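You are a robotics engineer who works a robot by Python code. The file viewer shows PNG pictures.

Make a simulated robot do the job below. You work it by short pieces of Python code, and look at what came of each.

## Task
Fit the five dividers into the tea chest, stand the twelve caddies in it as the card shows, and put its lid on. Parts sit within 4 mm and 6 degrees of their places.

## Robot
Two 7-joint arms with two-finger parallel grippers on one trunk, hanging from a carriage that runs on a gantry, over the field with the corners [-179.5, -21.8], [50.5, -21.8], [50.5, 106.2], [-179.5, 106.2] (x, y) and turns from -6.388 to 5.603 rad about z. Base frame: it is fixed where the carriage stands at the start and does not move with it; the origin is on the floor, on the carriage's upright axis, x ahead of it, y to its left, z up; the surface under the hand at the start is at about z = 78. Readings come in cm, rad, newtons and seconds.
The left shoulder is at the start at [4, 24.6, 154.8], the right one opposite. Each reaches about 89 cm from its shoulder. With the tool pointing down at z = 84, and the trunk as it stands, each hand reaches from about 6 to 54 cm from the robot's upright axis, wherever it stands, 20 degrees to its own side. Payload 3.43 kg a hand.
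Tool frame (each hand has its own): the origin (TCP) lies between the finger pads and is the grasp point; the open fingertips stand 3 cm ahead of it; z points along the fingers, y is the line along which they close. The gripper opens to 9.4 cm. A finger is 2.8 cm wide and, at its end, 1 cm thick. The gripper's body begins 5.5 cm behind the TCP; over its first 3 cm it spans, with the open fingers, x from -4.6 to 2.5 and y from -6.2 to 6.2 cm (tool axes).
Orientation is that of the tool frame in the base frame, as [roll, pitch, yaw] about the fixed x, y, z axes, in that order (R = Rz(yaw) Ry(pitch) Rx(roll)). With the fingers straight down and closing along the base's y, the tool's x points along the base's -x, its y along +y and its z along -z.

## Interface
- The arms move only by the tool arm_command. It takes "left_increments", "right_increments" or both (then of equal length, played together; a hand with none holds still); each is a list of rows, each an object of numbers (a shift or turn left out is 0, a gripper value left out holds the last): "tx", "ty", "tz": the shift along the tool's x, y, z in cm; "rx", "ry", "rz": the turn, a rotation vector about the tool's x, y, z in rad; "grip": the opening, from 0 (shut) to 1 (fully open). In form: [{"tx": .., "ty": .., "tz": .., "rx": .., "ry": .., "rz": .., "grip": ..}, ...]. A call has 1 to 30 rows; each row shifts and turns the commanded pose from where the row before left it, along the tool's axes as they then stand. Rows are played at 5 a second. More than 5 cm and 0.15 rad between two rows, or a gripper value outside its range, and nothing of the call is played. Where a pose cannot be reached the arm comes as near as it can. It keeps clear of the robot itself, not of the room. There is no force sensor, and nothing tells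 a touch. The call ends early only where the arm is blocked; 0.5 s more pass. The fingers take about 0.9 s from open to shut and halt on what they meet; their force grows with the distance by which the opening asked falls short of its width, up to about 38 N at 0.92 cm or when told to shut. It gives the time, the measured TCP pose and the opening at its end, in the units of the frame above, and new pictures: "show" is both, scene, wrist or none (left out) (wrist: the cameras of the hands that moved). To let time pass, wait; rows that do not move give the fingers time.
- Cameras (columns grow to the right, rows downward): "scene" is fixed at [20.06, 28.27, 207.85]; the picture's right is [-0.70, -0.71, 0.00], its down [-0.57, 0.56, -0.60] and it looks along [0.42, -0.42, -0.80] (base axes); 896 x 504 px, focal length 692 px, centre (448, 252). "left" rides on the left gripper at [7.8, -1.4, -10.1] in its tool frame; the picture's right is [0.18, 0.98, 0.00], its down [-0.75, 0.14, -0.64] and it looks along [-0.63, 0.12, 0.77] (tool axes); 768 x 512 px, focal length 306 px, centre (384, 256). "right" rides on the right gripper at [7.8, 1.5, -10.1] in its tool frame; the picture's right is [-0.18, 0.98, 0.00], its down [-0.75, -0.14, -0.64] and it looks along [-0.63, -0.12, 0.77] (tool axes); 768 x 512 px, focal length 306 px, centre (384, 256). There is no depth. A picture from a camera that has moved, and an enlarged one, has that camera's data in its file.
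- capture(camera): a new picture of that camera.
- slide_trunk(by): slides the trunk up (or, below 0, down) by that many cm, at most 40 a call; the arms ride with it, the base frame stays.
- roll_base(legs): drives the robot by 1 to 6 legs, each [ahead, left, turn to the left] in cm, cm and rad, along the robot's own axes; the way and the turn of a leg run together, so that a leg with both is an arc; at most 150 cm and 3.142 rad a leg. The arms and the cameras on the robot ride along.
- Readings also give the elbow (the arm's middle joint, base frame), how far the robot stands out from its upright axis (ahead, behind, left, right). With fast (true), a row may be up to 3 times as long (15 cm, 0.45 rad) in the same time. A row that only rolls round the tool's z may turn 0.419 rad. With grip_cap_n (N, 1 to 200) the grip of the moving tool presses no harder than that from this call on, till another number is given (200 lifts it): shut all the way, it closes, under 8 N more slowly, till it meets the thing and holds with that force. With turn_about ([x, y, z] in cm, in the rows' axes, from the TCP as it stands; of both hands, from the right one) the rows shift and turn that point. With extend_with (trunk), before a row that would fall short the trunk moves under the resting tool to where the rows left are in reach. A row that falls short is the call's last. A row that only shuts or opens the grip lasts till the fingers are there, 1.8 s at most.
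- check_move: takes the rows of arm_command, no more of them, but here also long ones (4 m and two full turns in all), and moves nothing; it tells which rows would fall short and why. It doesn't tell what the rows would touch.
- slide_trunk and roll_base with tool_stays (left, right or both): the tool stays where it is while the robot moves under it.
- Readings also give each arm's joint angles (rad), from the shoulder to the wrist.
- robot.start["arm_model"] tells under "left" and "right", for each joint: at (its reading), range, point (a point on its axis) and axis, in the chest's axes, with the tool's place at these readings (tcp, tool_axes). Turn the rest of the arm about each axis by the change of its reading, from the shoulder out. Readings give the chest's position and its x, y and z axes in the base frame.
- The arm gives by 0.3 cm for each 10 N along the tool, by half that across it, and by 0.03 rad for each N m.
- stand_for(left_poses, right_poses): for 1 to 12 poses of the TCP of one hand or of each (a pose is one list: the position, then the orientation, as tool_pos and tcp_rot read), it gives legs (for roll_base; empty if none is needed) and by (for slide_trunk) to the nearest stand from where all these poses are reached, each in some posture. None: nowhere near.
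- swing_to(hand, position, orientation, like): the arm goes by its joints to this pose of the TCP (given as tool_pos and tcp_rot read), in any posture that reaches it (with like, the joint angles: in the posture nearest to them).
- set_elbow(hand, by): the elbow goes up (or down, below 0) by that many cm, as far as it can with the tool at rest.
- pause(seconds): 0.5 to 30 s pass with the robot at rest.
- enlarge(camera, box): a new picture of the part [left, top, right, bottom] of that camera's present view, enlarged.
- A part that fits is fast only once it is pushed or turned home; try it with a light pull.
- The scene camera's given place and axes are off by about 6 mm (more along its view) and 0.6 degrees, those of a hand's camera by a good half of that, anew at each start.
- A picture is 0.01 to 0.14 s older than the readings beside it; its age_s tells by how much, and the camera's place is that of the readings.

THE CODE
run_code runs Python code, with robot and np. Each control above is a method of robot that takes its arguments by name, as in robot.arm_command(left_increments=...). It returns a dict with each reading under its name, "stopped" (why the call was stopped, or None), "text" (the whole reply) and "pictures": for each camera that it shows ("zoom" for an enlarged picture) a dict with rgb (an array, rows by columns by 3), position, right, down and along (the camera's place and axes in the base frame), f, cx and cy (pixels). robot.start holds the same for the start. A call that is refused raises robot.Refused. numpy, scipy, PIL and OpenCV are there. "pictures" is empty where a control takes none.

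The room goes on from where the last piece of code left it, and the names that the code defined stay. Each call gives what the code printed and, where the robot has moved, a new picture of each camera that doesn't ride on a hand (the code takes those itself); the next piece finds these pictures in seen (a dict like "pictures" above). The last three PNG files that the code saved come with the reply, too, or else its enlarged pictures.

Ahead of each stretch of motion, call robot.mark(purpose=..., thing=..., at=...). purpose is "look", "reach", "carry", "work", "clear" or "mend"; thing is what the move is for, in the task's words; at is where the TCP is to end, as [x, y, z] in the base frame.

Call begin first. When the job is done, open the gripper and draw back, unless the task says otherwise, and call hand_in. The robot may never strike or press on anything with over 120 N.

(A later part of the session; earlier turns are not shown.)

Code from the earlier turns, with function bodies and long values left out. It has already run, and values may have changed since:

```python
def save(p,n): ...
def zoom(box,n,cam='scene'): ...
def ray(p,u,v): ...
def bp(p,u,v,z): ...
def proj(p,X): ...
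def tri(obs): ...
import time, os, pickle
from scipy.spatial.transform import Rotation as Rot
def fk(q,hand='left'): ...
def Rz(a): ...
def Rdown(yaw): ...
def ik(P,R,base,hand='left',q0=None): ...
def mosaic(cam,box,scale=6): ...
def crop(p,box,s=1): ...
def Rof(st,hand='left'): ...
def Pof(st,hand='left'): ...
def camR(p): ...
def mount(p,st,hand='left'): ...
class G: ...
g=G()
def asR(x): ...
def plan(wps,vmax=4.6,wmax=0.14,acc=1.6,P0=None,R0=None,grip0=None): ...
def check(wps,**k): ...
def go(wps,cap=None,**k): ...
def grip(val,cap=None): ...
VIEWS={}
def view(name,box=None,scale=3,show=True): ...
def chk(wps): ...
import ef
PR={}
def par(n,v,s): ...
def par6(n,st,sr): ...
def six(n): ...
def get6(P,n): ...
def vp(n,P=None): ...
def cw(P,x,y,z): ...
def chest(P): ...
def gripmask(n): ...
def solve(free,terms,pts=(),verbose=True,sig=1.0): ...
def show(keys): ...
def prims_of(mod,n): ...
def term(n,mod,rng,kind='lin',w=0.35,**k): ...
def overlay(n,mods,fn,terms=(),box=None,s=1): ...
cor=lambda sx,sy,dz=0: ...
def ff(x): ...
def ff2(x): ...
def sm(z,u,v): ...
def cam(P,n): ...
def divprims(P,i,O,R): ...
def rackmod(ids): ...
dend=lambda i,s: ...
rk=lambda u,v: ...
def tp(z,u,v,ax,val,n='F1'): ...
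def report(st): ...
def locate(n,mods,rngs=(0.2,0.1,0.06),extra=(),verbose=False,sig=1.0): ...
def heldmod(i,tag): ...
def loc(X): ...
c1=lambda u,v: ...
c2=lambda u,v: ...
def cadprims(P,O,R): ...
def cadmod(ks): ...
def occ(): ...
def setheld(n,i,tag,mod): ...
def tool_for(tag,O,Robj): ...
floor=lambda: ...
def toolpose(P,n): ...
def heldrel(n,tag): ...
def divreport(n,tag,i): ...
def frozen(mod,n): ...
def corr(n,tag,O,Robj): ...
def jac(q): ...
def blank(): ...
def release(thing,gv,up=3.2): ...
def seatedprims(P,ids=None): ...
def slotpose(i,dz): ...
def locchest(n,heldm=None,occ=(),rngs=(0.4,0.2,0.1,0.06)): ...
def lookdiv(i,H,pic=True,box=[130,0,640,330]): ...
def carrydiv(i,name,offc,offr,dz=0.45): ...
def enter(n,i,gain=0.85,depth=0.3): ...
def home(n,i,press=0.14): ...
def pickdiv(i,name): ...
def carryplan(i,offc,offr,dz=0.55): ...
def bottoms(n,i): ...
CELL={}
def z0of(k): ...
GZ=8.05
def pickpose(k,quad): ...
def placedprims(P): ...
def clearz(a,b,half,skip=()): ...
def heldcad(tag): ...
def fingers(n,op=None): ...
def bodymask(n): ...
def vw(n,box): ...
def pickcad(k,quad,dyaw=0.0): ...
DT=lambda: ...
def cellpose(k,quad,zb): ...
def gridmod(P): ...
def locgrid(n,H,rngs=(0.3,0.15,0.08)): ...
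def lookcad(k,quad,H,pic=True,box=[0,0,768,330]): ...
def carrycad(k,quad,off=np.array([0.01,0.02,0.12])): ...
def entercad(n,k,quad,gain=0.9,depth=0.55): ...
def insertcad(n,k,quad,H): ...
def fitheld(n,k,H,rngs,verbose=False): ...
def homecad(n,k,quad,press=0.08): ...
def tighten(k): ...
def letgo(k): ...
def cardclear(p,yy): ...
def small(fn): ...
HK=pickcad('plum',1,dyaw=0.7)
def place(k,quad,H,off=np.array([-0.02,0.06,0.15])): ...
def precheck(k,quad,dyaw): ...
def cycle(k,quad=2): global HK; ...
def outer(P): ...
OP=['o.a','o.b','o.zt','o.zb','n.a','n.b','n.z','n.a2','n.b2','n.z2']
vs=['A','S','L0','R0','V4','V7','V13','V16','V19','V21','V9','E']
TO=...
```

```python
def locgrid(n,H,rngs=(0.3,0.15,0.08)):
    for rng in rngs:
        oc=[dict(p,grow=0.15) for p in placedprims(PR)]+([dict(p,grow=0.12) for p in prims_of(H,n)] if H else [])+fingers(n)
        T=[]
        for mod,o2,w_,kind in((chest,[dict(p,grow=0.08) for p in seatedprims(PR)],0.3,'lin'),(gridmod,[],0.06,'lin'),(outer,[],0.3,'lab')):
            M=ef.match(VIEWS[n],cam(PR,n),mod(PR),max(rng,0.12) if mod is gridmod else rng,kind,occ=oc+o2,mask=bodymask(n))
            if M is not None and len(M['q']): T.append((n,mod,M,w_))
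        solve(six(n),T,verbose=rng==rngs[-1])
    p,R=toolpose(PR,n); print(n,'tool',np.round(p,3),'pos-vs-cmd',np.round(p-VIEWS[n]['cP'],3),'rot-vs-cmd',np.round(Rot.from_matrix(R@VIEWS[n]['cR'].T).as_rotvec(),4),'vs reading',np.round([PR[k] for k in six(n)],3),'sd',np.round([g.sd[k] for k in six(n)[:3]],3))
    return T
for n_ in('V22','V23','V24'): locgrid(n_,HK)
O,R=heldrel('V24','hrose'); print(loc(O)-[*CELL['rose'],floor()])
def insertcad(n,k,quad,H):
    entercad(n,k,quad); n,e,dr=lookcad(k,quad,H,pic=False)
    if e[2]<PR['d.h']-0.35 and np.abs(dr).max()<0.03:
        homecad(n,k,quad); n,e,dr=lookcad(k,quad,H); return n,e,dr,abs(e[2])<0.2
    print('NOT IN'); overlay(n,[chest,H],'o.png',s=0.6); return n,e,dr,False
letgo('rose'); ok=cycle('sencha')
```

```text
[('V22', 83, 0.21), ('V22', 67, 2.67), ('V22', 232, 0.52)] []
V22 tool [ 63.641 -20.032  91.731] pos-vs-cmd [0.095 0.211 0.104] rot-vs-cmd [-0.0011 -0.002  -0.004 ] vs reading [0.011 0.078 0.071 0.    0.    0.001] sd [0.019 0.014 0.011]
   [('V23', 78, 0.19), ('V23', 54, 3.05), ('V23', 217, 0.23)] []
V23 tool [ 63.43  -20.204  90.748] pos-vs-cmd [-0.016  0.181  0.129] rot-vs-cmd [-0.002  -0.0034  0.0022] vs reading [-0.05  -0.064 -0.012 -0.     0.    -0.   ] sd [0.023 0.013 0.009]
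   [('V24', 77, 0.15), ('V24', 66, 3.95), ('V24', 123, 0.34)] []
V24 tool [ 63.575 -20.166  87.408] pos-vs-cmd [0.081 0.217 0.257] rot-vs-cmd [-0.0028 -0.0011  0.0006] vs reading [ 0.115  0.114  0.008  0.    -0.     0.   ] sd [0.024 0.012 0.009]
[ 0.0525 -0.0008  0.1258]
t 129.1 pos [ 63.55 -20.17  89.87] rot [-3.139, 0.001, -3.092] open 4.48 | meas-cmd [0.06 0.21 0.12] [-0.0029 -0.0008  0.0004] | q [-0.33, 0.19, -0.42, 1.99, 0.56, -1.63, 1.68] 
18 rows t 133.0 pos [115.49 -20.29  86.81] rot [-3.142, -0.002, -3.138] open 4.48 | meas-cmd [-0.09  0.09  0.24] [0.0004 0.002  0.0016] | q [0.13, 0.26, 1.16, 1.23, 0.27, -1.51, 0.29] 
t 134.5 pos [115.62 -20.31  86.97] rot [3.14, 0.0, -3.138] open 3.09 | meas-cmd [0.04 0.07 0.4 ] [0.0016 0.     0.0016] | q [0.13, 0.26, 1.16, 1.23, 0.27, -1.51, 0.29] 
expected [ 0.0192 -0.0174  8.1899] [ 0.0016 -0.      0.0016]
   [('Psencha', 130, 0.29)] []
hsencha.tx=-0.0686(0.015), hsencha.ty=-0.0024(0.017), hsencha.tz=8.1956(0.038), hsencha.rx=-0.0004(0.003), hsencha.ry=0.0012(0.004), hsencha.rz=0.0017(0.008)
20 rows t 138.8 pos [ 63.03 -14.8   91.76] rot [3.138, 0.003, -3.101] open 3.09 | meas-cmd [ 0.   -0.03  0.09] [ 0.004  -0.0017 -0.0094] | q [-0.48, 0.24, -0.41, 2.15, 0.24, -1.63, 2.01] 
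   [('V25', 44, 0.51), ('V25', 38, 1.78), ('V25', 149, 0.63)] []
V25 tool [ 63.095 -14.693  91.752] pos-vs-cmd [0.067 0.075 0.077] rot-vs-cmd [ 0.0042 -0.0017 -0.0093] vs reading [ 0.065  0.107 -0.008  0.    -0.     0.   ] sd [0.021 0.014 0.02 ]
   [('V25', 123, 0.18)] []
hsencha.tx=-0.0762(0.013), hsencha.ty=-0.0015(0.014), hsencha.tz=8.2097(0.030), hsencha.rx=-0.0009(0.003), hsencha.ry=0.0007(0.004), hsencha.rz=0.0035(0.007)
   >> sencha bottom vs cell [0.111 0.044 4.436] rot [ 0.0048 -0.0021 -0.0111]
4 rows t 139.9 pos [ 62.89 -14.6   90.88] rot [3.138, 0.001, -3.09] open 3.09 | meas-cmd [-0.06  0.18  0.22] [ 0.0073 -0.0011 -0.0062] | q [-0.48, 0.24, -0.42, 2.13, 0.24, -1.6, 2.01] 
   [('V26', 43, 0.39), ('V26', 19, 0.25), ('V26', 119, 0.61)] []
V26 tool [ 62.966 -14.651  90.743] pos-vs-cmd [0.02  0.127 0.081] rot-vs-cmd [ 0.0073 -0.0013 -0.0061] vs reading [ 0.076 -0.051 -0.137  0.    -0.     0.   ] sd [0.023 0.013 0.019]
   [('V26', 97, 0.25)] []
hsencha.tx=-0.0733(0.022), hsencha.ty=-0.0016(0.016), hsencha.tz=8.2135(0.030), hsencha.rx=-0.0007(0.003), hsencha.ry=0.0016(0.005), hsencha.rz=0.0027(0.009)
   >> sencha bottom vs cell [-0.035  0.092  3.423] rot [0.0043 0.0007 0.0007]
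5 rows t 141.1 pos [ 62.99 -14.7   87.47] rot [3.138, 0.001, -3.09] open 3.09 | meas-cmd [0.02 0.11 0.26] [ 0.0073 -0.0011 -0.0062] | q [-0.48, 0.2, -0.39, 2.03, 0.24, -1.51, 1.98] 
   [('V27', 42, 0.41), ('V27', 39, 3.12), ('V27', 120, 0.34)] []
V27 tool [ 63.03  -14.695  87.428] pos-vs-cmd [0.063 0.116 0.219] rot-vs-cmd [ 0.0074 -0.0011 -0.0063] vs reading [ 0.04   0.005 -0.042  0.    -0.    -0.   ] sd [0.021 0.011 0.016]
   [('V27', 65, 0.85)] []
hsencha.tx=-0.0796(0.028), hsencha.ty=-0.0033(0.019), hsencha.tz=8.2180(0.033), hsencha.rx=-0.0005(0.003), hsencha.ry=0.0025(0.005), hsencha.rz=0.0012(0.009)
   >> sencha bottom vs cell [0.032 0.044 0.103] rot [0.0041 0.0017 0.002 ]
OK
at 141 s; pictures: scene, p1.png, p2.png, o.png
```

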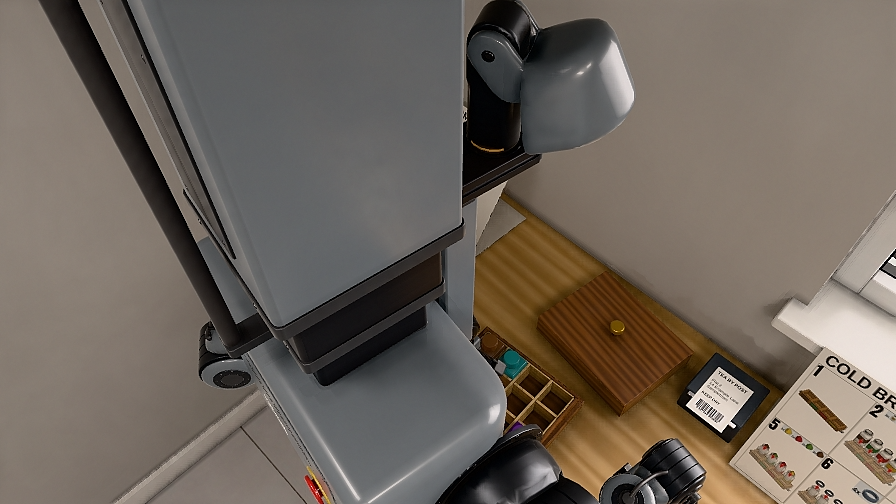

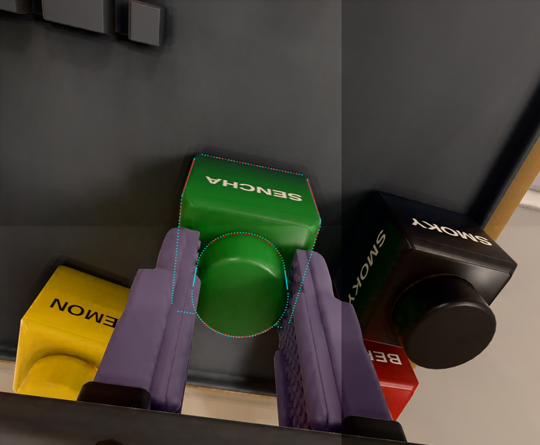

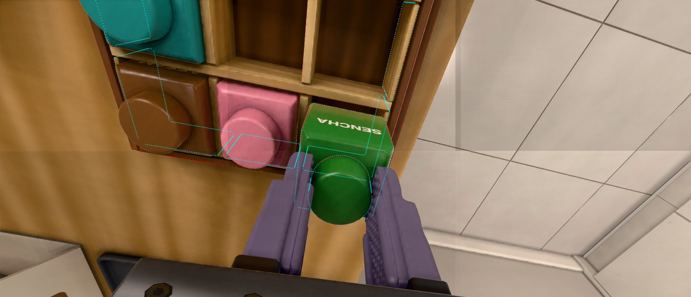

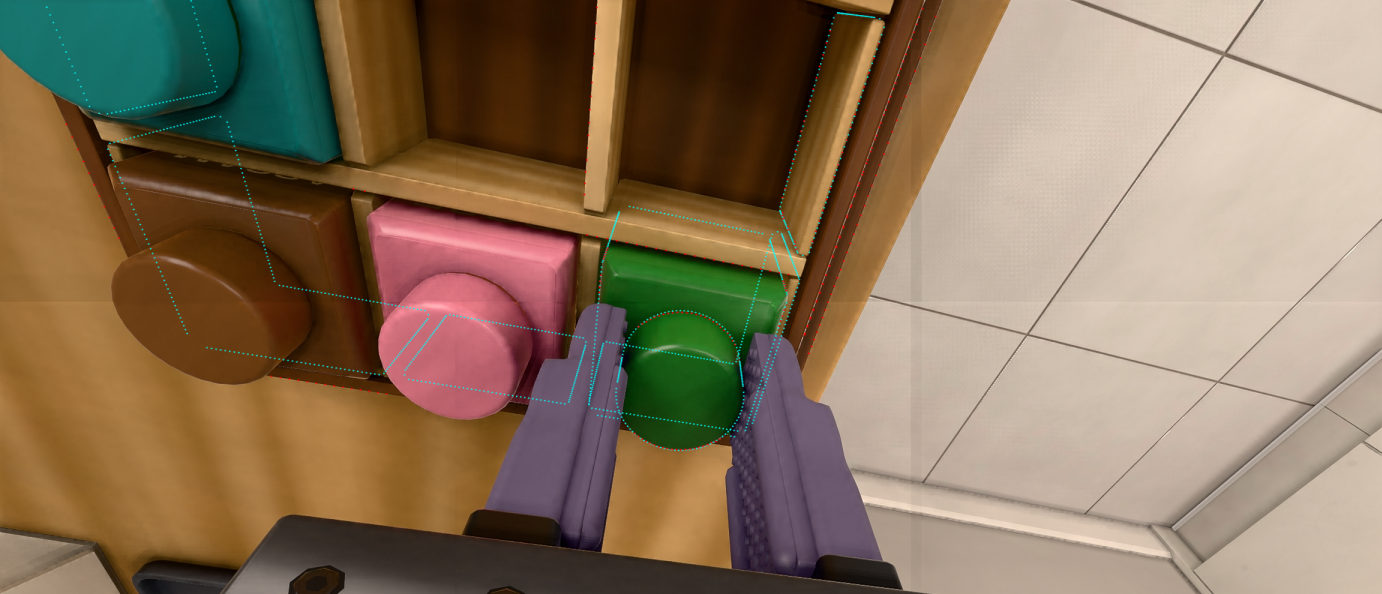

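```python
def place(k,quad,H,off=np.array([0.06,0.12,0.11])):
    carrycad(k,quad,off=off); n,e,dr=lookcad(k,quad,H); small('p2.png')
    assert np.abs(e[:2]).max()<0.3 and np.abs(dr).max()<0.04 and e[2]>4.1,'check hover'
    n,e,dr,ok=insertcad(n,k,quad,H); print('OK' if ok else 'CHECK'); 
    if os.path.exists('n.png'): os.remove('n.png')
    return ok
letgo('sencha'); ok=cycle('white')
```

```text
t 142.7 pos [ 62.88 -14.77  89.88] rot [3.14, 0.001, -3.082] open 4.48 | meas-cmd [-0.09  0.04  0.07] [ 0.0053 -0.0012  0.0018] | q [-0.48, 0.23, -0.41, 2.1, 0.26, -1.58, 2.0] 
13 rows t 146.8 pos [ 95.15 -13.35  86.82] rot [-3.141, 0.003, -3.139] open 4.48 | meas-cmd [-0.05  0.03  0.25] [-0.0006 -0.003  -0.0009] | q [-0.18, -0.2, 0.8, 1.83, 1.0, -1.56, -0.09] 
t 148.1 pos [ 95.15 -13.35  86.81] rot [-3.141, 0.003, -3.139] open 3.11 | meas-cmd [-0.05  0.03  0.24] [-0.0006 -0.003  -0.0009] | q [-0.18, -0.2, 0.8, 1.83, 1.0, -1.56, -0.09] 
expected [-0.0006  0.0207  8.1099] [-0.0006  0.003  -0.0009]
   [('Pwhite', 130, 0.32)] []
hwhite.tx=-0.0108(0.014), hwhite.ty=-0.0109(0.017), hwhite.tz=8.1197(0.035), hwhite.rx=-0.0003(0.003), hwhite.ry=0.0038(0.004), hwhite.rz=-0.0006(0.008)
17 rows t 151.8 pos [ 57.82 -20.4   91.63] rot [3.141, 0.005, -3.093] open 3.11 | meas-cmd [ 0.06  0.18 -0.01] [ 0.0009 -0.0012  0.0009] | q [-0.14, 0.26, -0.69, 1.96, 0.72, -1.73, 1.78] 
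   [('V28', 92, 0.25), ('V28', 76, 1.79), ('V28', 290, 0.55)] []
V28 tool [ 57.895 -20.389  91.712] pos-vs-cmd [0.139 0.189 0.073] rot-vs-cmd [ 0.0014 -0.0012  0.0014] vs reading [ 0.075  0.011  0.082  0.    -0.     0.001] sd [0.035 0.014 0.01 ]
   [('V28', 130, 0.24)] []
hwhite.tx=-0.0081(0.013), hwhite.ty=-0.0127(0.014), hwhite.tz=8.1294(0.029), hwhite.rx=-0.0000(0.003), hwhite.ry=0.0058(0.004), hwhite.rz=0.0001(0.007)
   >> white bottom vs cell [0.09  0.074 4.476] rot [0.0011 0.0008 0.0007]
4 rows t 152.9 pos [ 57.71 -20.39  90.59] rot [3.139, 0.005, -3.093] open 3.11 | meas-cmd [0.04 0.25 0.  ] [ 0.0037 -0.0005  0.0014] | q [-0.16, 0.24, -0.68, 1.92, 0.72, -1.69, 1.76] 
   [('V29', 92, 0.23), ('V29', 57, 0.81), ('V29', 278, 0.3)] []
V29 tool [ 57.769 -20.455  90.608] pos-vs-cmd [0.097 0.185 0.022] rot-vs-cmd [ 0.0035 -0.0007  0.0023] vs reading [ 0.059 -0.065  0.018 -0.    -0.     0.001] sd [0.038 0.013 0.009]
   [('V29', 104, 0.21)] []
hwhite.tx=-0.0154(0.021), hwhite.ty=-0.0105(0.016), hwhite.tz=8.1315(0.030), hwhite.rx=0.0001(0.003), hwhite.ry=0.0054(0.005), hwhite.rz=-0.0019(0.009)
   >> white bottom vs cell [-0.031  0.028  3.37 ] rot [0.0023 0.0004 0.003 ]
5 rows t 154.2 pos [ 57.77 -20.41  87.31] rot [3.141, 0.004, -3.093] open 3.11 | meas-cmd [0.08 0.23 0.12] [0.0016 0.0004 0.0014] | q [-0.2, 0.15, -0.6, 1.83, 0.71, -1.58, 1.68] 
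   [('V30', 91, 0.26), ('V30', 80, 1.82), ('V30', 174, 0.5)] []
V30 tool [ 57.84  -20.443  87.375] pos-vs-cmd [0.15  0.201 0.189] rot-vs-cmd [0.0015 0.0002 0.002 ] vs reading [ 0.07  -0.033  0.065 -0.    -0.     0.001] sd [0.034 0.011 0.008]
   [('V30', 66, 0.59)] []
hwhite.tx=-0.0240(0.027), hwhite.ty=-0.0088(0.019), hwhite.tz=8.1399(0.032), hwhite.rx=-0.0002(0.003), hwhite.ry=0.0057(0.005), hwhite.rz=-0.0009(0.009)
   >> white bottom vs cell [0.041 0.021 0.128] rot [0.0005 0.0015 0.0018]
OK
at 154 s; pictures: scene, p1.png, p2.png, o.png
```

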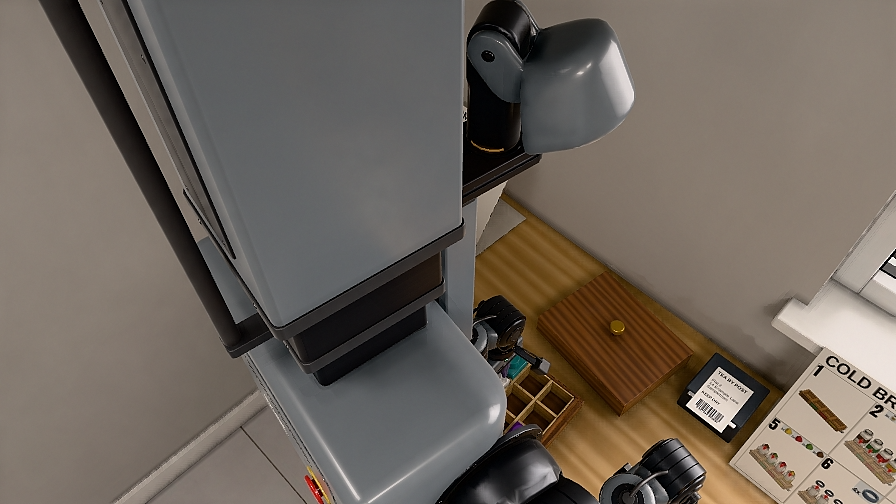

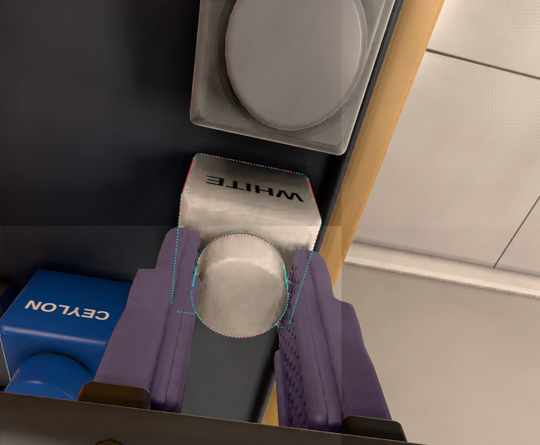

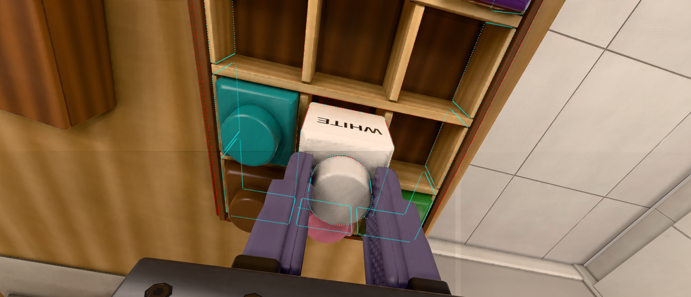

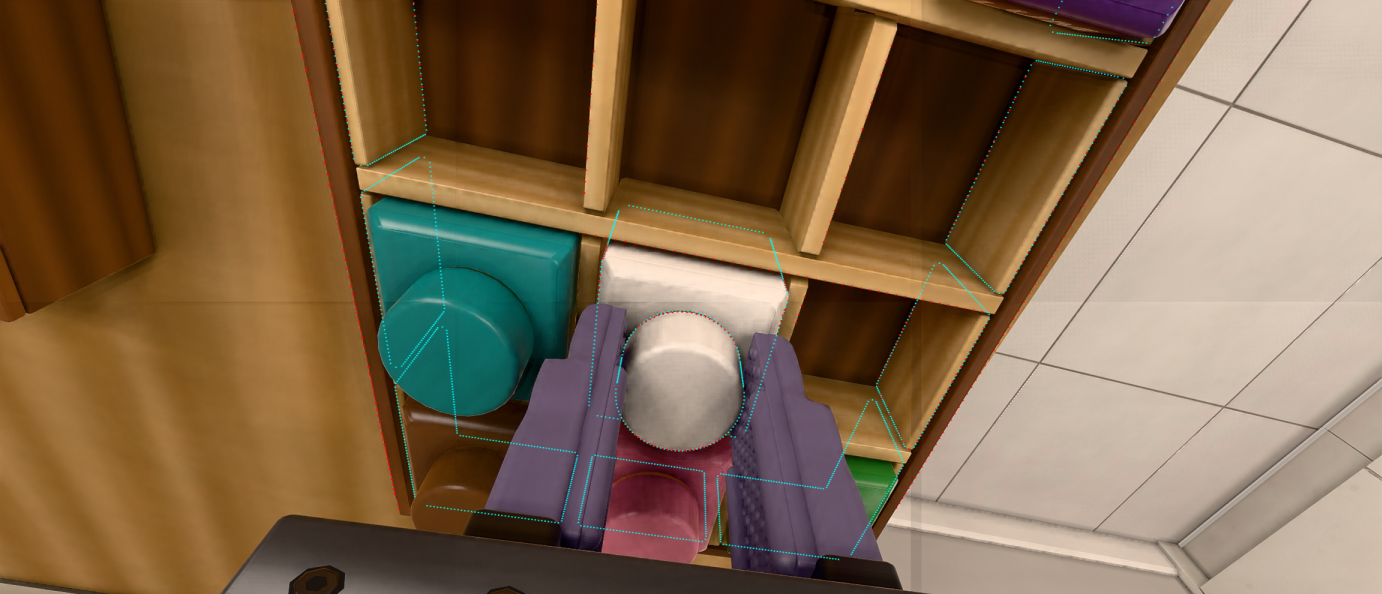

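```python
letgo('white'); ok=cycle('berry')
```

```text
t 155.9 pos [ 58.   -20.45  89.9 ] rot [3.141, 0.004, -3.093] open 4.5 | meas-cmd [0.31 0.19 0.11] [0.0016 0.0004 0.0014] | q [-0.17, 0.22, -0.66, 1.9, 0.73, -1.66, 1.74] 
21 rows t 160.3 pos [122.47 -13.39  86.73] rot [3.141, 0.001, -3.136] open 4.5 | meas-cmd [ 0.11 -0.01  0.16] [ 0.0006 -0.001  -0.0004] | q [0.13, 0.39, 1.35, 1.05, 0.35, -1.45, 0.03] 
t 161.6 pos [122.48 -13.4   86.75] rot [3.141, 0.001, -3.136] open 3.07 | meas-cmd [ 0.12 -0.02  0.18] [ 0.0006 -0.001  -0.0004] | q [0.13, 0.39, 1.35, 1.05, 0.35, -1.45, 0.03] 
expected [0.067  0.0356 8.0799] [ 0.0006  0.001  -0.0004]
   [('Pberry', 127, 0.25)] []
hberry.tx=0.0051(0.014), hberry.ty=-0.0078(0.016), hberry.tz=8.1143(0.035), hberry.rx=-0.0005(0.003), hberry.ry=0.0004(0.004), hberry.rz=0.0034(0.008)
22 rows t 166.4 pos [ 57.38 -15.08  91.8 ] rot [-3.141, 0.005, -3.09] open 3.07 | meas-cmd [-0.15  0.    0.17] [ 0.0002 -0.0046 -0.0001] | q [-0.3, 0.29, -0.66, 2.08, 0.34, -1.67, 2.15] 
   [('V31', 62, 0.37), ('V31', 30, 0.85), ('V31', 137, 0.46)] []
V31 tool [ 57.376 -15.028  91.75 ] pos-vs-cmd [-0.158  0.055  0.117] rot-vs-cmd [ 0.0003 -0.0044  0.    ] vs reading [-0.004  0.052 -0.05   0.     0.     0.   ] sd [0.027 0.014 0.015]
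   [('V31', 120, 0.1)] []
hberry.tx=-0.0009(0.013), hberry.ty=-0.0074(0.014), hberry.tz=8.1181(0.029), hberry.rx=-0.0014(0.003), hberry.ry=0.0021(0.004), hberry.rz=0.0055(0.007)
   >> berry bottom vs cell [-0.18  -0.053  4.526] rot [ 0.0011 -0.0026 -0.002 ]
4 rows t 167.6 pos [ 57.63 -14.85  90.67] rot [-3.141, 0.003, -3.09] open 3.07 | meas-cmd [-0.08  0.17  0.14] [ 0.0008 -0.0045 -0.0016] | q [-0.32, 0.28, -0.64, 2.06, 0.34, -1.64, 2.13] 
   [('V32', 59, 0.29), ('V32', 48, 2.62), ('V32', 131, 0.37)] []
V32 tool [ 57.688 -14.862  90.655] pos-vs-cmd [-0.024  0.157  0.124] rot-vs-cmd [ 0.0009 -0.0044 -0.0014] vs reading [ 0.058 -0.012 -0.015  0.     0.     0.   ] sd [0.024 0.013 0.015]
   [('V32', 97, 0.25)] []
hberry.tx=-0.0046(0.021), hberry.ty=-0.0074(0.016), hberry.tz=8.1181(0.030), hberry.rx=-0.0011(0.003), hberry.ry=0.0021(0.005), hberry.rz=0.0048(0.009)
   >> berry bottom vs cell [0.13  0.097 3.431] rot [ 0.0006 -0.0008 -0.0013]
5 rows t 169.0 pos [ 57.52 -14.99  87.34] rot [3.141, 0.002, -3.092] open 3.07 | meas-cmd [-0.12  0.09  0.27] [ 0.002  -0.0034 -0.0036] | q [-0.34, 0.24, -0.62, 1.96, 0.34, -1.54, 2.1] 
   [('V33', 61, 0.2), ('V33', 30, 0.8), ('V33', 106, 0.45)] []
V33 tool [ 57.515 -14.91   87.348] pos-vs-cmd [-0.127  0.168  0.278] rot-vs-cmd [ 0.0021 -0.0035 -0.0033] vs reading [-0.005  0.08   0.008  0.    -0.     0.   ] sd [0.025 0.011 0.014]
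   [('V33', 62, 0.53)] []
hberry.tx=-0.0199(0.028), hberry.ty=-0.0073(0.019), hberry.tz=8.1225(0.033), hberry.rx=-0.0005(0.003), hberry.ry=0.0035(0.005), hberry.rz=0.0034(0.009)
   >> berry bottom vs cell [-0.038  0.068  0.119] rot [ 0.0012  0.0015 -0.0019]
OK
at 169 s; pictures: scene, p1.png, p2.png, o.png
```

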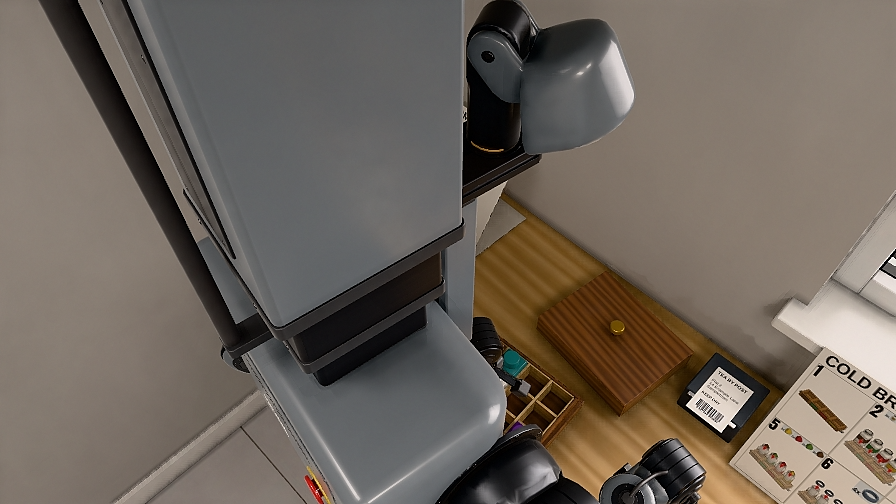

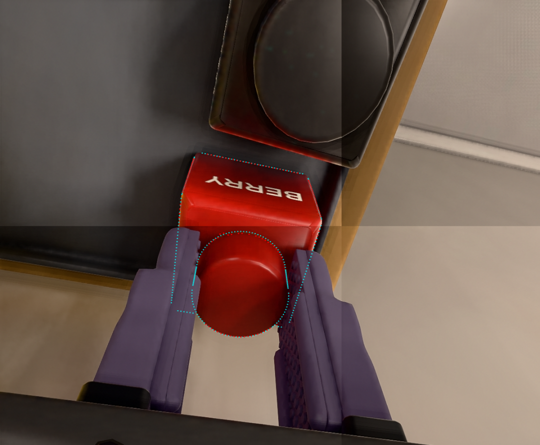

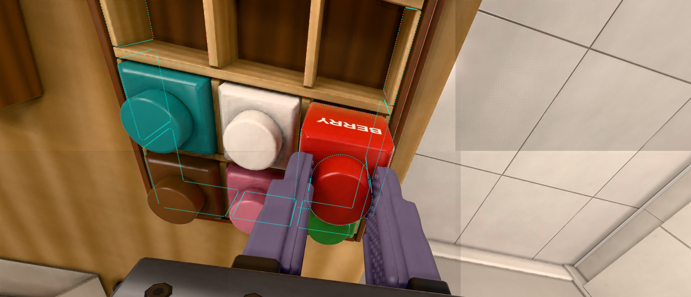

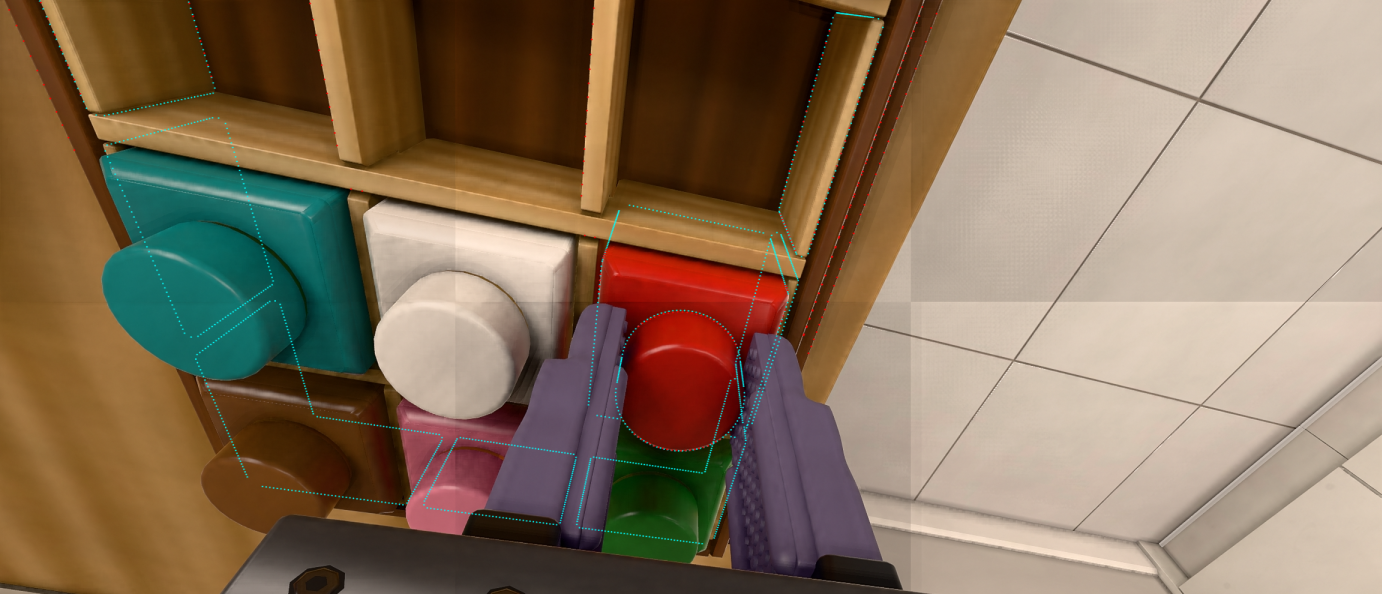

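```python
_enter=entercad
def entercad(n,k,quad): _enter(n,k,quad,gain=0.6)
def cycle(k,quad=2,dys=(0.0,0.25,0.5)):
    global HK
    for dy in dys:
        txt=precheck(k,quad,dy)
        if 'every row' in txt: break
        print(dy,txt)
    else: raise RuntimeError('no reach')
    HK=pickcad(k,quad,dyaw=dy); tighten(k); small('p1.png')
    assert 2.9<g.st['left_opening']<3.3 and abs(PR[f'h{k}.tx'])<0.4
    return place(k,quad,HK,off=np.array([0.04,0.12,0.11]))
letgo('berry'); ok=cycle('lemon',dys=(0.22,))
```

```text
t 170.4 pos [ 57.62 -14.93  89.79] rot [-3.141, 0.002, -3.09] open 4.37 | meas-cmd [-0.02  0.15  0.12] [ 0.0008 -0.0035 -0.0016] | q [-0.32, 0.27, -0.64, 2.03, 0.35, -1.61, 2.12] 
21 rows t 175.1 pos [122.45 -26.89  86.75] rot [-3.139, 0.001, 3.132] open 4.37 | meas-cmd [ 0.   -0.02  0.18] [-0.0026 -0.001  -0.0016] | q [0.31, 0.58, 1.08, 0.67, 0.08, -1.32, 0.48] 
t 176.1 pos [122.44 -26.88  86.73] rot [-3.139, 0.001, 3.132] open 3.05 | meas-cmd [-0.01 -0.01  0.16] [-0.0026 -0.001  -0.0016] | q [0.31, 0.58, 1.08, 0.67, 0.08, -1.32, 0.48] 
expected [0.004  0.0577 8.0698] [-0.0025  0.0013  0.2184]
   [('Plemon', 116, 0.18)] []
hlemon.tx=-0.1567(0.016), hlemon.ty=-0.0122(0.012), hlemon.tz=8.1511(0.040), hlemon.rx=0.0001(0.003), hlemon.ry=0.0019(0.004), hlemon.rz=0.2189(0.008)
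24 rows t 181.4 pos [ 52.42 -26.39  91.74] rot [3.141, 0.009, -2.878] open 3.05 | meas-cmd [-0.   -0.01  0.07] [ 0.0025 -0.0067 -0.0037] | q [-0.02, 0.08, -0.58, 1.77, 0.34, -1.72, 2.24] 
   [('V34', 118, 0.19), ('V34', 100, 0.63), ('V34', 298, 0.53)] []
V34 tool [ 52.467 -26.238  91.783] pos-vs-cmd [0.047 0.143 0.113] rot-vs-cmd [ 0.0029 -0.0069 -0.0036] vs reading [ 0.047  0.152  0.043  0.    -0.     0.   ] sd [0.012 0.011 0.02 ]
   [('V34', 115, 0.25)] []
hlemon.tx=-0.1596(0.014), hlemon.ty=-0.0108(0.011), hlemon.tz=8.1488(0.032), hlemon.rx=0.0008(0.003), hlemon.ry=0.0045(0.004), hlemon.rz=0.2193(0.007)
   >> lemon bottom vs cell [0.068 0.045 4.529] rot [ 0.0019 -0.0045 -0.0039]
4 rows t 182.5 pos [ 52.33 -26.18  90.56] rot [-3.136, 0.003, -2.871] open 3.05 | meas-cmd [-0.07  0.22 -0.  ] [-0.0037 -0.0056  0.0006] | q [-0.03, 0.07, -0.57, 1.74, 0.34, -1.68, 2.24] 
   [('V35', 115, 0.42), ('V35', 78, 1.63), ('V35', 244, 0.84)] []
V35 tool [ 52.36  -26.179  90.572] pos-vs-cmd [-0.043  0.223  0.007] rot-vs-cmd [-0.0035 -0.0059  0.0009] vs reading [ 0.03   0.001  0.012  0.    -0.     0.   ] sd [0.011 0.013 0.02 ]
   [('V35', 88, 0.4)] []
hlemon.tx=-0.1646(0.022), hlemon.ty=-0.0102(0.011), hlemon.tz=8.1511(0.033), hlemon.rx=0.0008(0.003), hlemon.ry=0.0042(0.005), hlemon.rz=0.2184(0.009)
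   >> lemon bottom vs cell [-0.068  0.051  3.315] rot [-0.0058 -0.0006  0.0041]
5 rows t 183.9 pos [ 52.48 -26.32  87.28] rot [-3.141, -0.002, -2.87] open 3.05 | meas-cmd [0.03 0.14 0.06] [-0.0002  0.0005  0.0016] | q [-0.04, 0.04, -0.54, 1.65, 0.34, -1.59, 2.2] 
   [('V36', 109, 0.35), ('V36', 84, 0.65), ('V36', 245, 0.96)] []
V36 tool [ 52.455 -26.284  87.375] pos-vs-cmd [0.007 0.174 0.155] rot-vs-cmd [0.0001 0.     0.0019] vs reading [-0.025  0.036  0.095  0.    -0.     0.   ] sd [0.008 0.008 0.018]
   [('V36', 48, 0.79)] []
hlemon.tx=-0.1769(0.030), hlemon.ty=-0.0092(0.021), hlemon.tz=8.1606(0.036), hlemon.rx=0.0004(0.003), hlemon.ry=0.0046(0.005), hlemon.rz=0.2189(0.012)
   >> lemon bottom vs cell [-0.014 -0.023  0.107] rot [-0.0019  0.0058  0.0047]
OK
at 184 s; pictures: scene, p1.png, p2.png, o.png
```

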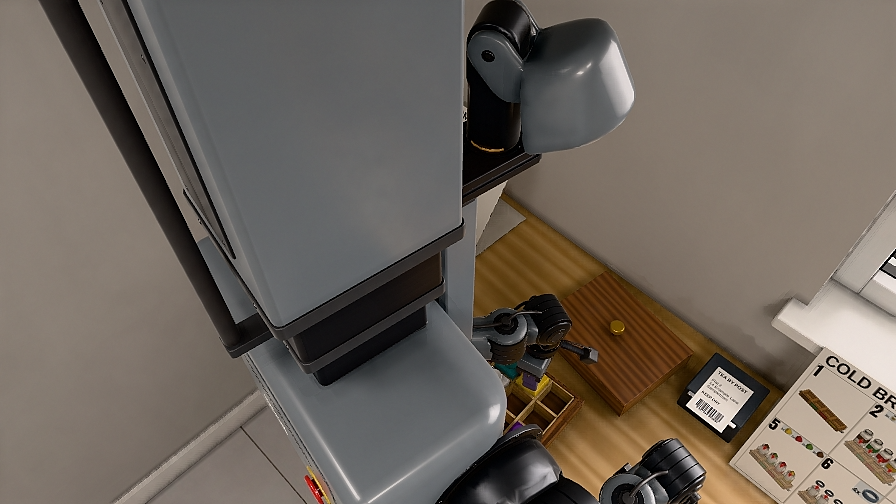

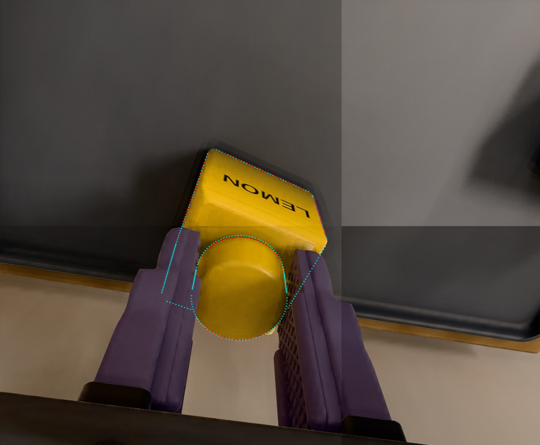

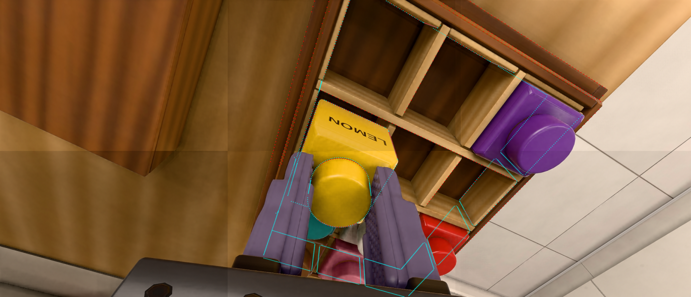

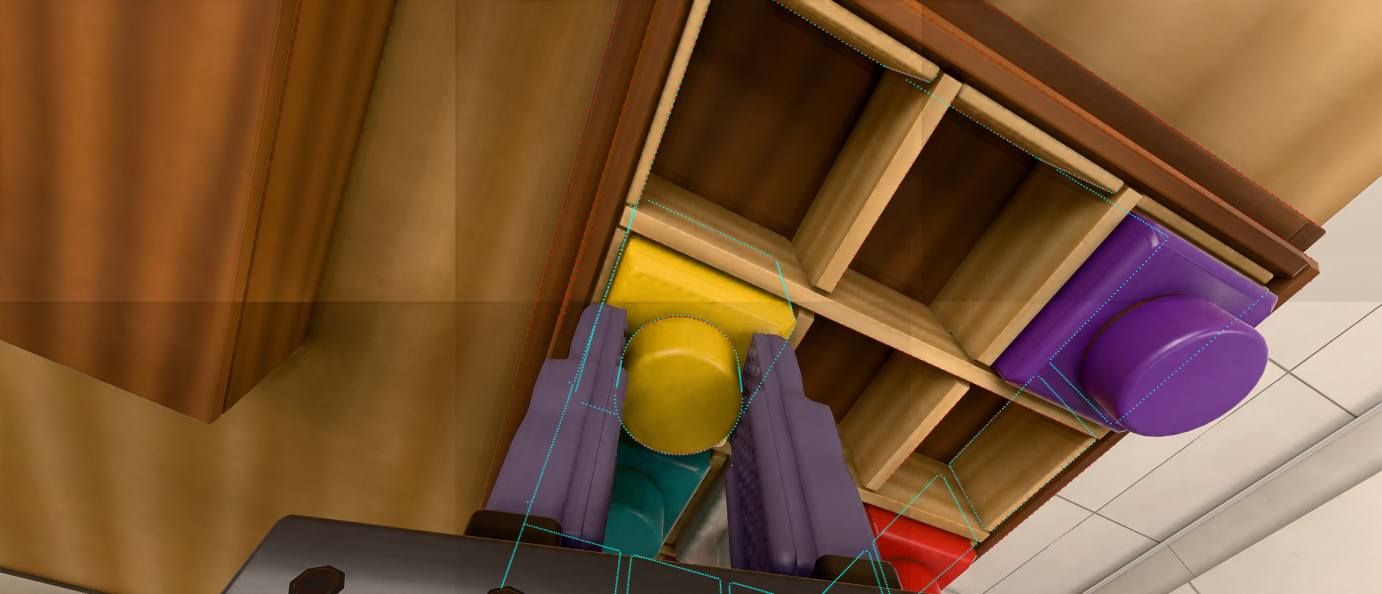

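```python
letgo('lemon'); ok=cycle('ceylon')
```

```text
t 185.6 pos [ 52.42 -26.38  89.93] rot [-3.14, -0.002, -2.87] open 4.45 | meas-cmd [-0.03  0.08  0.11] [-0.0012  0.0003  0.0016] | q [-0.03, 0.06, -0.56, 1.72, 0.35, -1.66, 2.22] 
17 rows t 189.3 pos [101.92 -20.43  86.61] rot [3.139, 0.002, -3.139] open 4.45 | meas-cmd [-0.07 -0.06  0.04] [ 0.0026 -0.002  -0.0016] | q [-0.04, -0.05, 0.99, 1.64, 0.06, -1.57, 0.68] 
t 190.6 pos [101.94 -20.44  86.64] rot [3.139, 0.002, -3.139] open 3.11 | meas-cmd [-0.05 -0.07  0.07] [ 0.0026 -0.002  -0.0016] | q [-0.04, -0.05, 0.99, 1.64, 0.06, -1.57, 0.68] 
expected [-0.0081  0.0421  8.0251] [ 0.0026  0.002  -0.0016]
   [('Pceylon', 128, 0.29)] []
hceylon.tx=-0.0191(0.014), hceylon.ty=-0.0222(0.017), hceylon.tz=8.0991(0.035), hceylon.rx=0.0002(0.003), hceylon.ry=0.0019(0.004), hceylon.rz=0.0000(0.008)
19 rows t 194.9 pos [ 52.02 -20.79  91.56] rot [-3.141, 0.008, -3.099] open 3.11 | meas-cmd [-0.27  0.05 -0.06] [-0.0005 -0.0061 -0.0058] | q [-0.16, 0.09, -0.54, 1.89, -0.08, -1.71, 2.4] 
   [('V37', 76, 0.18), ('V37', 38, 0.73), ('V37', 318, 0.49)] []
V37 tool [ 52.065 -20.728  91.659] pos-vs-cmd [-0.224  0.107  0.041] rot-vs-cmd [-0.     -0.006  -0.0054] vs reading [0.045 0.062 0.099 0.    0.    0.   ] sd [0.013 0.014 0.01 ]
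   [('V37', 119, 0.25)] []
hceylon.tx=-0.0155(0.013), hceylon.ty=-0.0256(0.015), hceylon.tz=8.0935(0.029), hceylon.rx=0.0008(0.003), hceylon.ry=0.0042(0.004), hceylon.rz=0.0014(0.007)
   >> ceylon bottom vs cell [-0.219 -0.006  4.459] rot [-0.0008 -0.0038 -0.0068]
4 rows t 196.1 pos [ 52.42 -20.74  90.56] rot [-3.141, 0.007, -3.091] open 3.11 | meas-cmd [-0.02  0.09 -0.02] [-0.0011 -0.0077 -0.0025] | q [-0.17, 0.1, -0.54, 1.86, -0.07, -1.68, 2.4] 
   [('V38', 64, 0.33), ('V38', 59, 1.22), ('V38', 302, 0.34)] []
V38 tool [ 52.375 -20.674  90.542] pos-vs-cmd [-0.063  0.155 -0.04 ] rot-vs-cmd [-0.0009 -0.0078 -0.0016] vs reading [-0.045  0.066 -0.018  0.    -0.     0.001] sd [0.018 0.013 0.009]
   [('V38', 98, 0.37)] []
hceylon.tx=-0.0280(0.022), hceylon.ty=-0.0248(0.016), hceylon.tz=8.1007(0.030), hceylon.rx=0.0011(0.003), hceylon.ry=0.0033(0.005), hceylon.rz=0.0001(0.009)
   >> ceylon bottom vs cell [0.098 0.031 3.335] rot [-0.0014 -0.0038  0.0031]
5 rows t 197.5 pos [ 52.49 -20.76  87.29] rot [3.137, 0.003, -3.09] open 3.11 | meas-cmd [0.09 0.1  0.07] [ 0.0039 -0.0035 -0.0015] | q [-0.16, 0.1, -0.53, 1.77, -0.06, -1.59, 2.39] 
   [('V39', 63, 0.25), ('V39', 63, 0.56), ('V39', 172, 0.98)] []
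V39 tool [ 52.461 -20.832  87.314] pos-vs-cmd [0.062 0.025 0.097] rot-vs-cmd [ 0.0036 -0.0033 -0.0015] vs reading [-0.029 -0.072  0.024 -0.     0.     0.   ] sd [0.016 0.011 0.01 ]
   [('V39', 63, 1.71)] []
hceylon.tx=-0.0387(0.028), hceylon.ty=-0.0159(0.020), hceylon.tz=8.0977(0.034), hceylon.rx=0.0004(0.003), hceylon.ry=0.0049(0.005), hceylon.rz=0.0015(0.010)
   >> ceylon bottom vs cell [ 0.153 -0.083  0.11 ] rot [0.0038 0.0023 0.0019]
OK
at 198 s; pictures: scene, p1.png, p2.png, o.png
```

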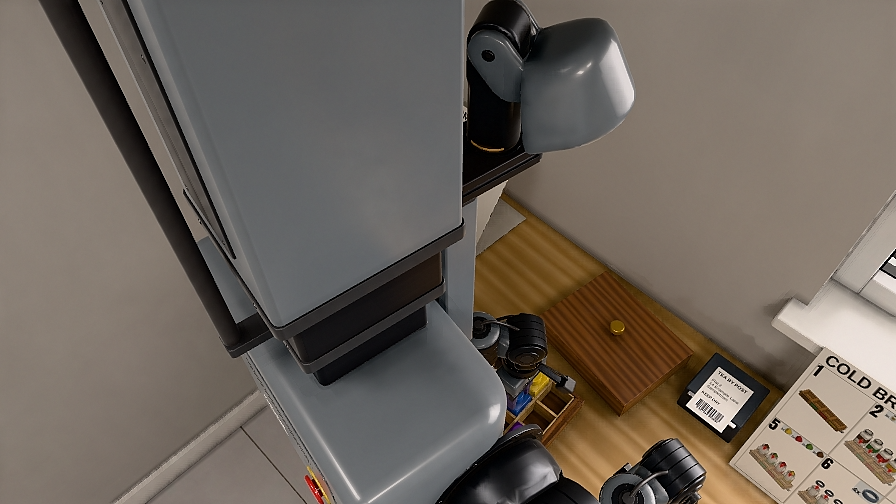

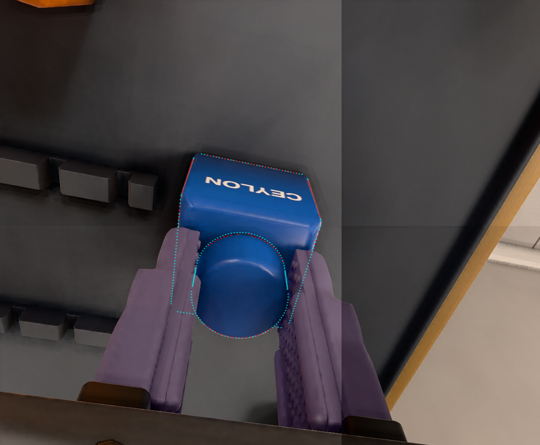

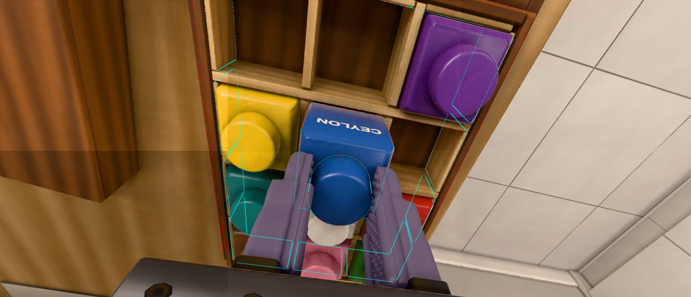

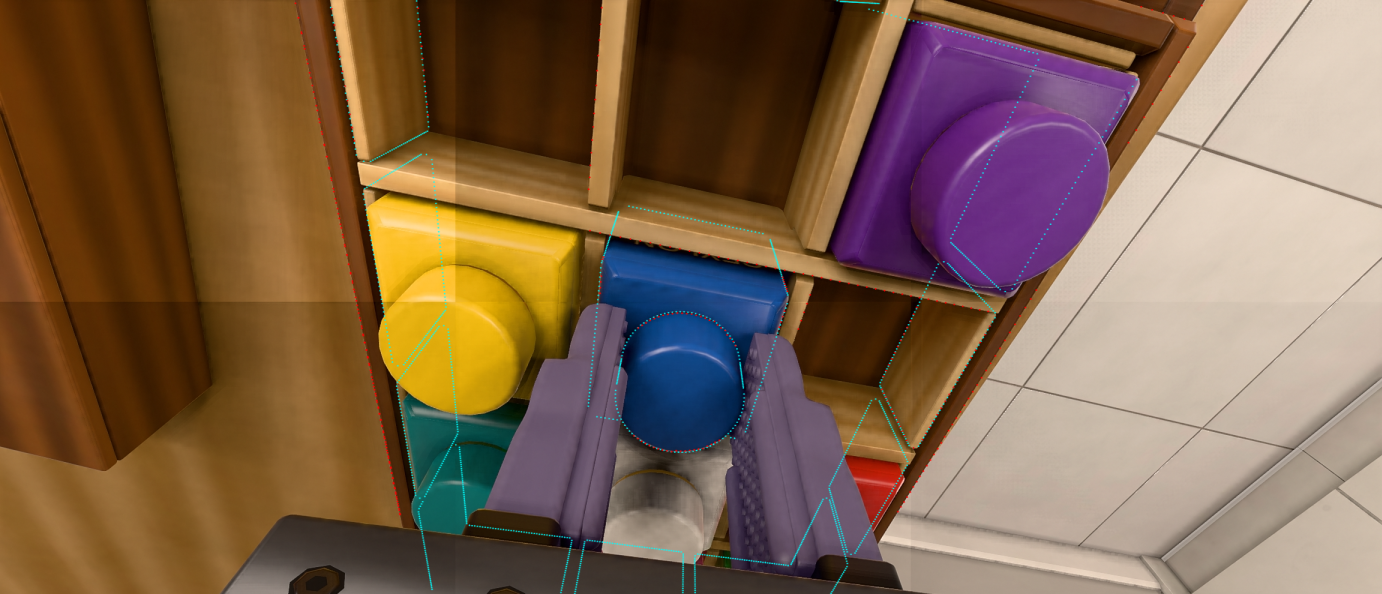

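```python
letgo('ceylon'); ok=cycle('oolong')
```

```text
t 199.1 pos [ 52.37 -20.71  89.67] rot [-3.141, 0.0, -3.092] open 4.49 | meas-cmd [-0.03  0.15 -0.15] [-0.0014 -0.0007 -0.0035] | q [-0.17, 0.1, -0.54, 1.84, -0.05, -1.65, 2.38] 
0.0 left hand would fall short: row 3 (row 3: the arm would meet the robot's body; short by 1.1 cm and 0.0 rad; another posture of the arm reaches the last pose; with extend_with the robot looks for a place from which the rows are in reach)
0.25 left hand would fall short: row 3 (row 3: the arm would meet the robot's body; short by 1.1 cm and 0.0 rad; another posture of the arm reaches the last pose; with extend_with the robot looks for a place from which the rows are in reach)
0.5 left hand would fall short: row 3 (row 3: the arm would meet the robot's body; short by 0.9 cm and 0.0 rad; another posture of the arm reaches the last pose; with extend_with the robot looks for a place from which the rows are in reach)
Traceback (most recent call last):
  File "code61", line 2, in <module>
    letgo('ceylon'); ok=cycle('oolong')
                        ~~~~~^^^^^^^^^^
  File "code59", line 10, in cycle
    else: raise RuntimeError('no reach')
          ^^^^^^^^^^^^^^^^^^^^^^^^^^^^^^
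RuntimeError: no reach
at 199 s; pictures: scene
```

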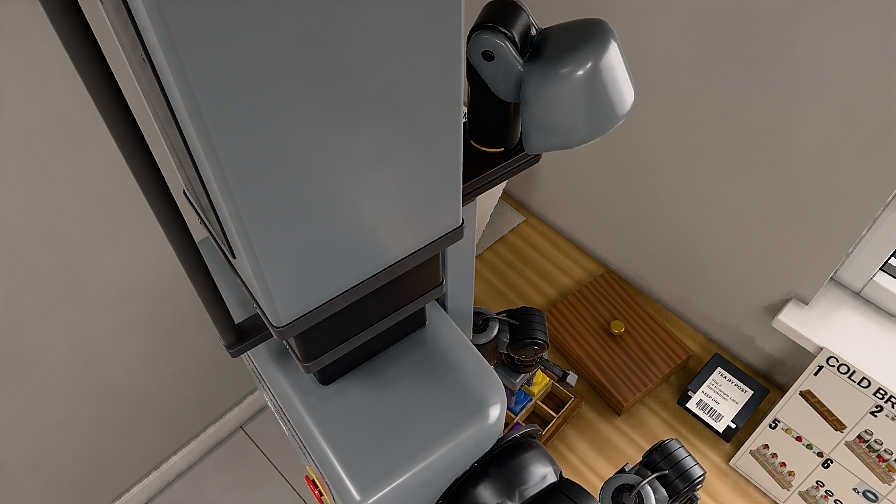

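```python
def dry(seq):
    P=g.P.copy();R=g.R.copy();rows=[];wp=[]; cur=P; cy=R
    for k,dy in seq:
        p,y=pickpose(k,2); y+=dy; c=cw(PR,*CELL[k],floor()+GZ); yc=PR['c.yaw']+np.pi+dy
        wp+=[([cur[0],cur[1],91],cy),([p[0],p[1],91],y),(p,y),([p[0],p[1],95.5],y),([c[0],c[1],95.5],yc),(c,yc)]; cur=c; cy=yc
    for pp,yy in wp:
        R2=asR(yy); t=R.T@(np.array(pp)-P); rv=Rot.from_matrix(R.T@R2).as_rotvec()
        rows.append(dict(tx=float(t[0]),ty=float(t[1]),tz=float(t[2]),rx=float(rv[0]),ry=float(rv[1]),rz=float(rv[2]))); P=np.array(pp,float);R=R2
    try: print(seq,robot.check_move(left_increments=rows)['text'])
    except Exception as ex: print(seq,ex)
for s_ in ([('smoky',0)],[('chai',0)],[('smoky',0),('oolong',0)],[('chai',0),('oolong',0)],[('smoky',0),('chai',0),('oolong',0)],[('chai',0),('smoky',0),('oolong',0)],[('oolong',-0.4)],[('oolong',-0.8)]): dry(s_)
print(g.st['left_elbow']); blank()
```

```text
[('smoky', 0)] every row is in reach
[('chai', 0)] every row is in reach
[('smoky', 0), ('oolong', 0)] left hand would fall short: row 8, 9 (row 8: the arm would meet the robot's body; short by 7.0 cm and 0.0 rad; another posture of the arm reaches the last pose; with extend_with the robot looks for a place from which the rows are in reach)
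[('chai', 0), ('oolong', 0)] left hand would fall short: row 9 (row 9: the arm would meet the robot's body; short by 1.1 cm and 0.0 rad; another posture of the arm reaches the last pose; with extend_with the robot looks for a place from which the rows are in reach)
[('smoky', 0), ('chai', 0), ('oolong', 0)] left hand would fall short: row 14, 15 (row 14: the arm would meet the robot's body; short by 10.4 cm and 0.017 rad; another posture of the arm reaches the last pose; with extend_with the robot looks for a place from which the rows are in reach)
[('chai', 0), ('smoky', 0), ('oolong', 0)] left hand would fall short: row 14, 15 (row 14: the arm would meet the robot's body; short by 7.8 cm and 0.0 rad; another posture of the arm reaches the last pose; with extend_with the robot looks for a place from which the rows are in reach)
[('oolong', -0.4)] left hand would fall short: row 3 (row 3: the arm would meet the robot's body; short by 1.1 cm and 0.0 rad; another posture of the arm reaches the last pose; with extend_with the robot looks for a place from which the rows are in reach)
[('oolong', -0.8)] left hand would fall short: row 3, 4 (row 3: the arm would meet the robot's body; short by 1.1 cm and 0.0 rad; another posture of the arm reaches the last pose; with extend_with the robot looks for a place from which the rows are in reach)
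[76.06, 6.35, 109.01]
at 199 s; pictures: scene, n.png
```

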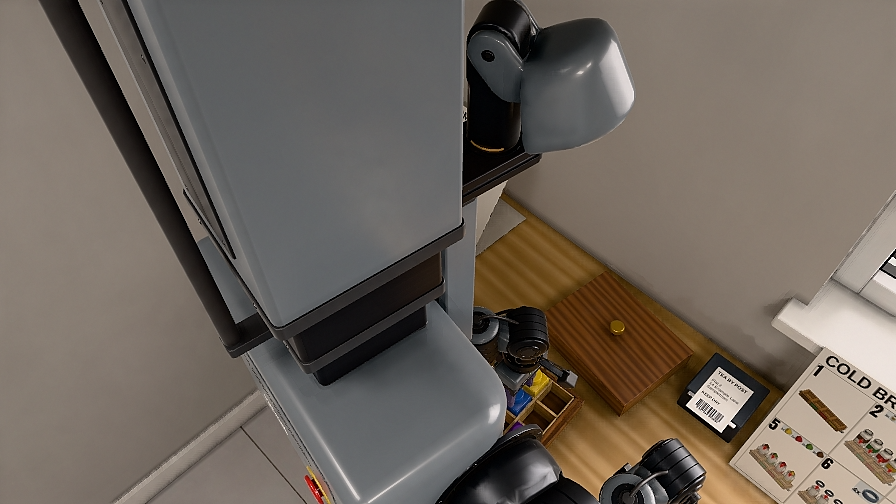

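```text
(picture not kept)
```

```python
robot.mark(purpose='reach',thing='oolong caddy',at=[float(v) for v in pickpose('oolong',2)[0]])
st=robot.set_elbow(hand='left',by=1.0); g.st=st; report(st); print(st['left_elbow'])
for s_ in ([('oolong',0)],[('oolong',0),('smoky',0),('chai',0)]): dry(s_)
blank()
```

```text
t 201.1 pos [ 52.45 -20.78  89.94] rot [-3.139, -0.002, -3.092] open 4.49 | meas-cmd [0.05 0.08 0.12] [-0.0035  0.0011 -0.0035] | q [0.13, 0.19, -1.05, 1.69, 1.46, -1.78, 1.37] 
[76.51, -2.72, 109.5]
[('oolong', 0)] left hand would fall short: row 3 (row 3: the arm would meet the robot's body; short by 0.9 cm and 0.0 rad; another posture of the arm reaches the last pose; with extend_with the robot looks for a place from which the rows are in reach)
[('oolong', 0), ('smoky', 0), ('chai', 0)] left hand would fall short: row 3, 10 (row 3: the arm would meet the robot's body; short by 0.9 cm and 0.0 rad; another posture of the arm reaches the last pose; with extend_with the robot looks for a place from which the rows are in reach)
at 201 s; pictures: scene, n.png
```

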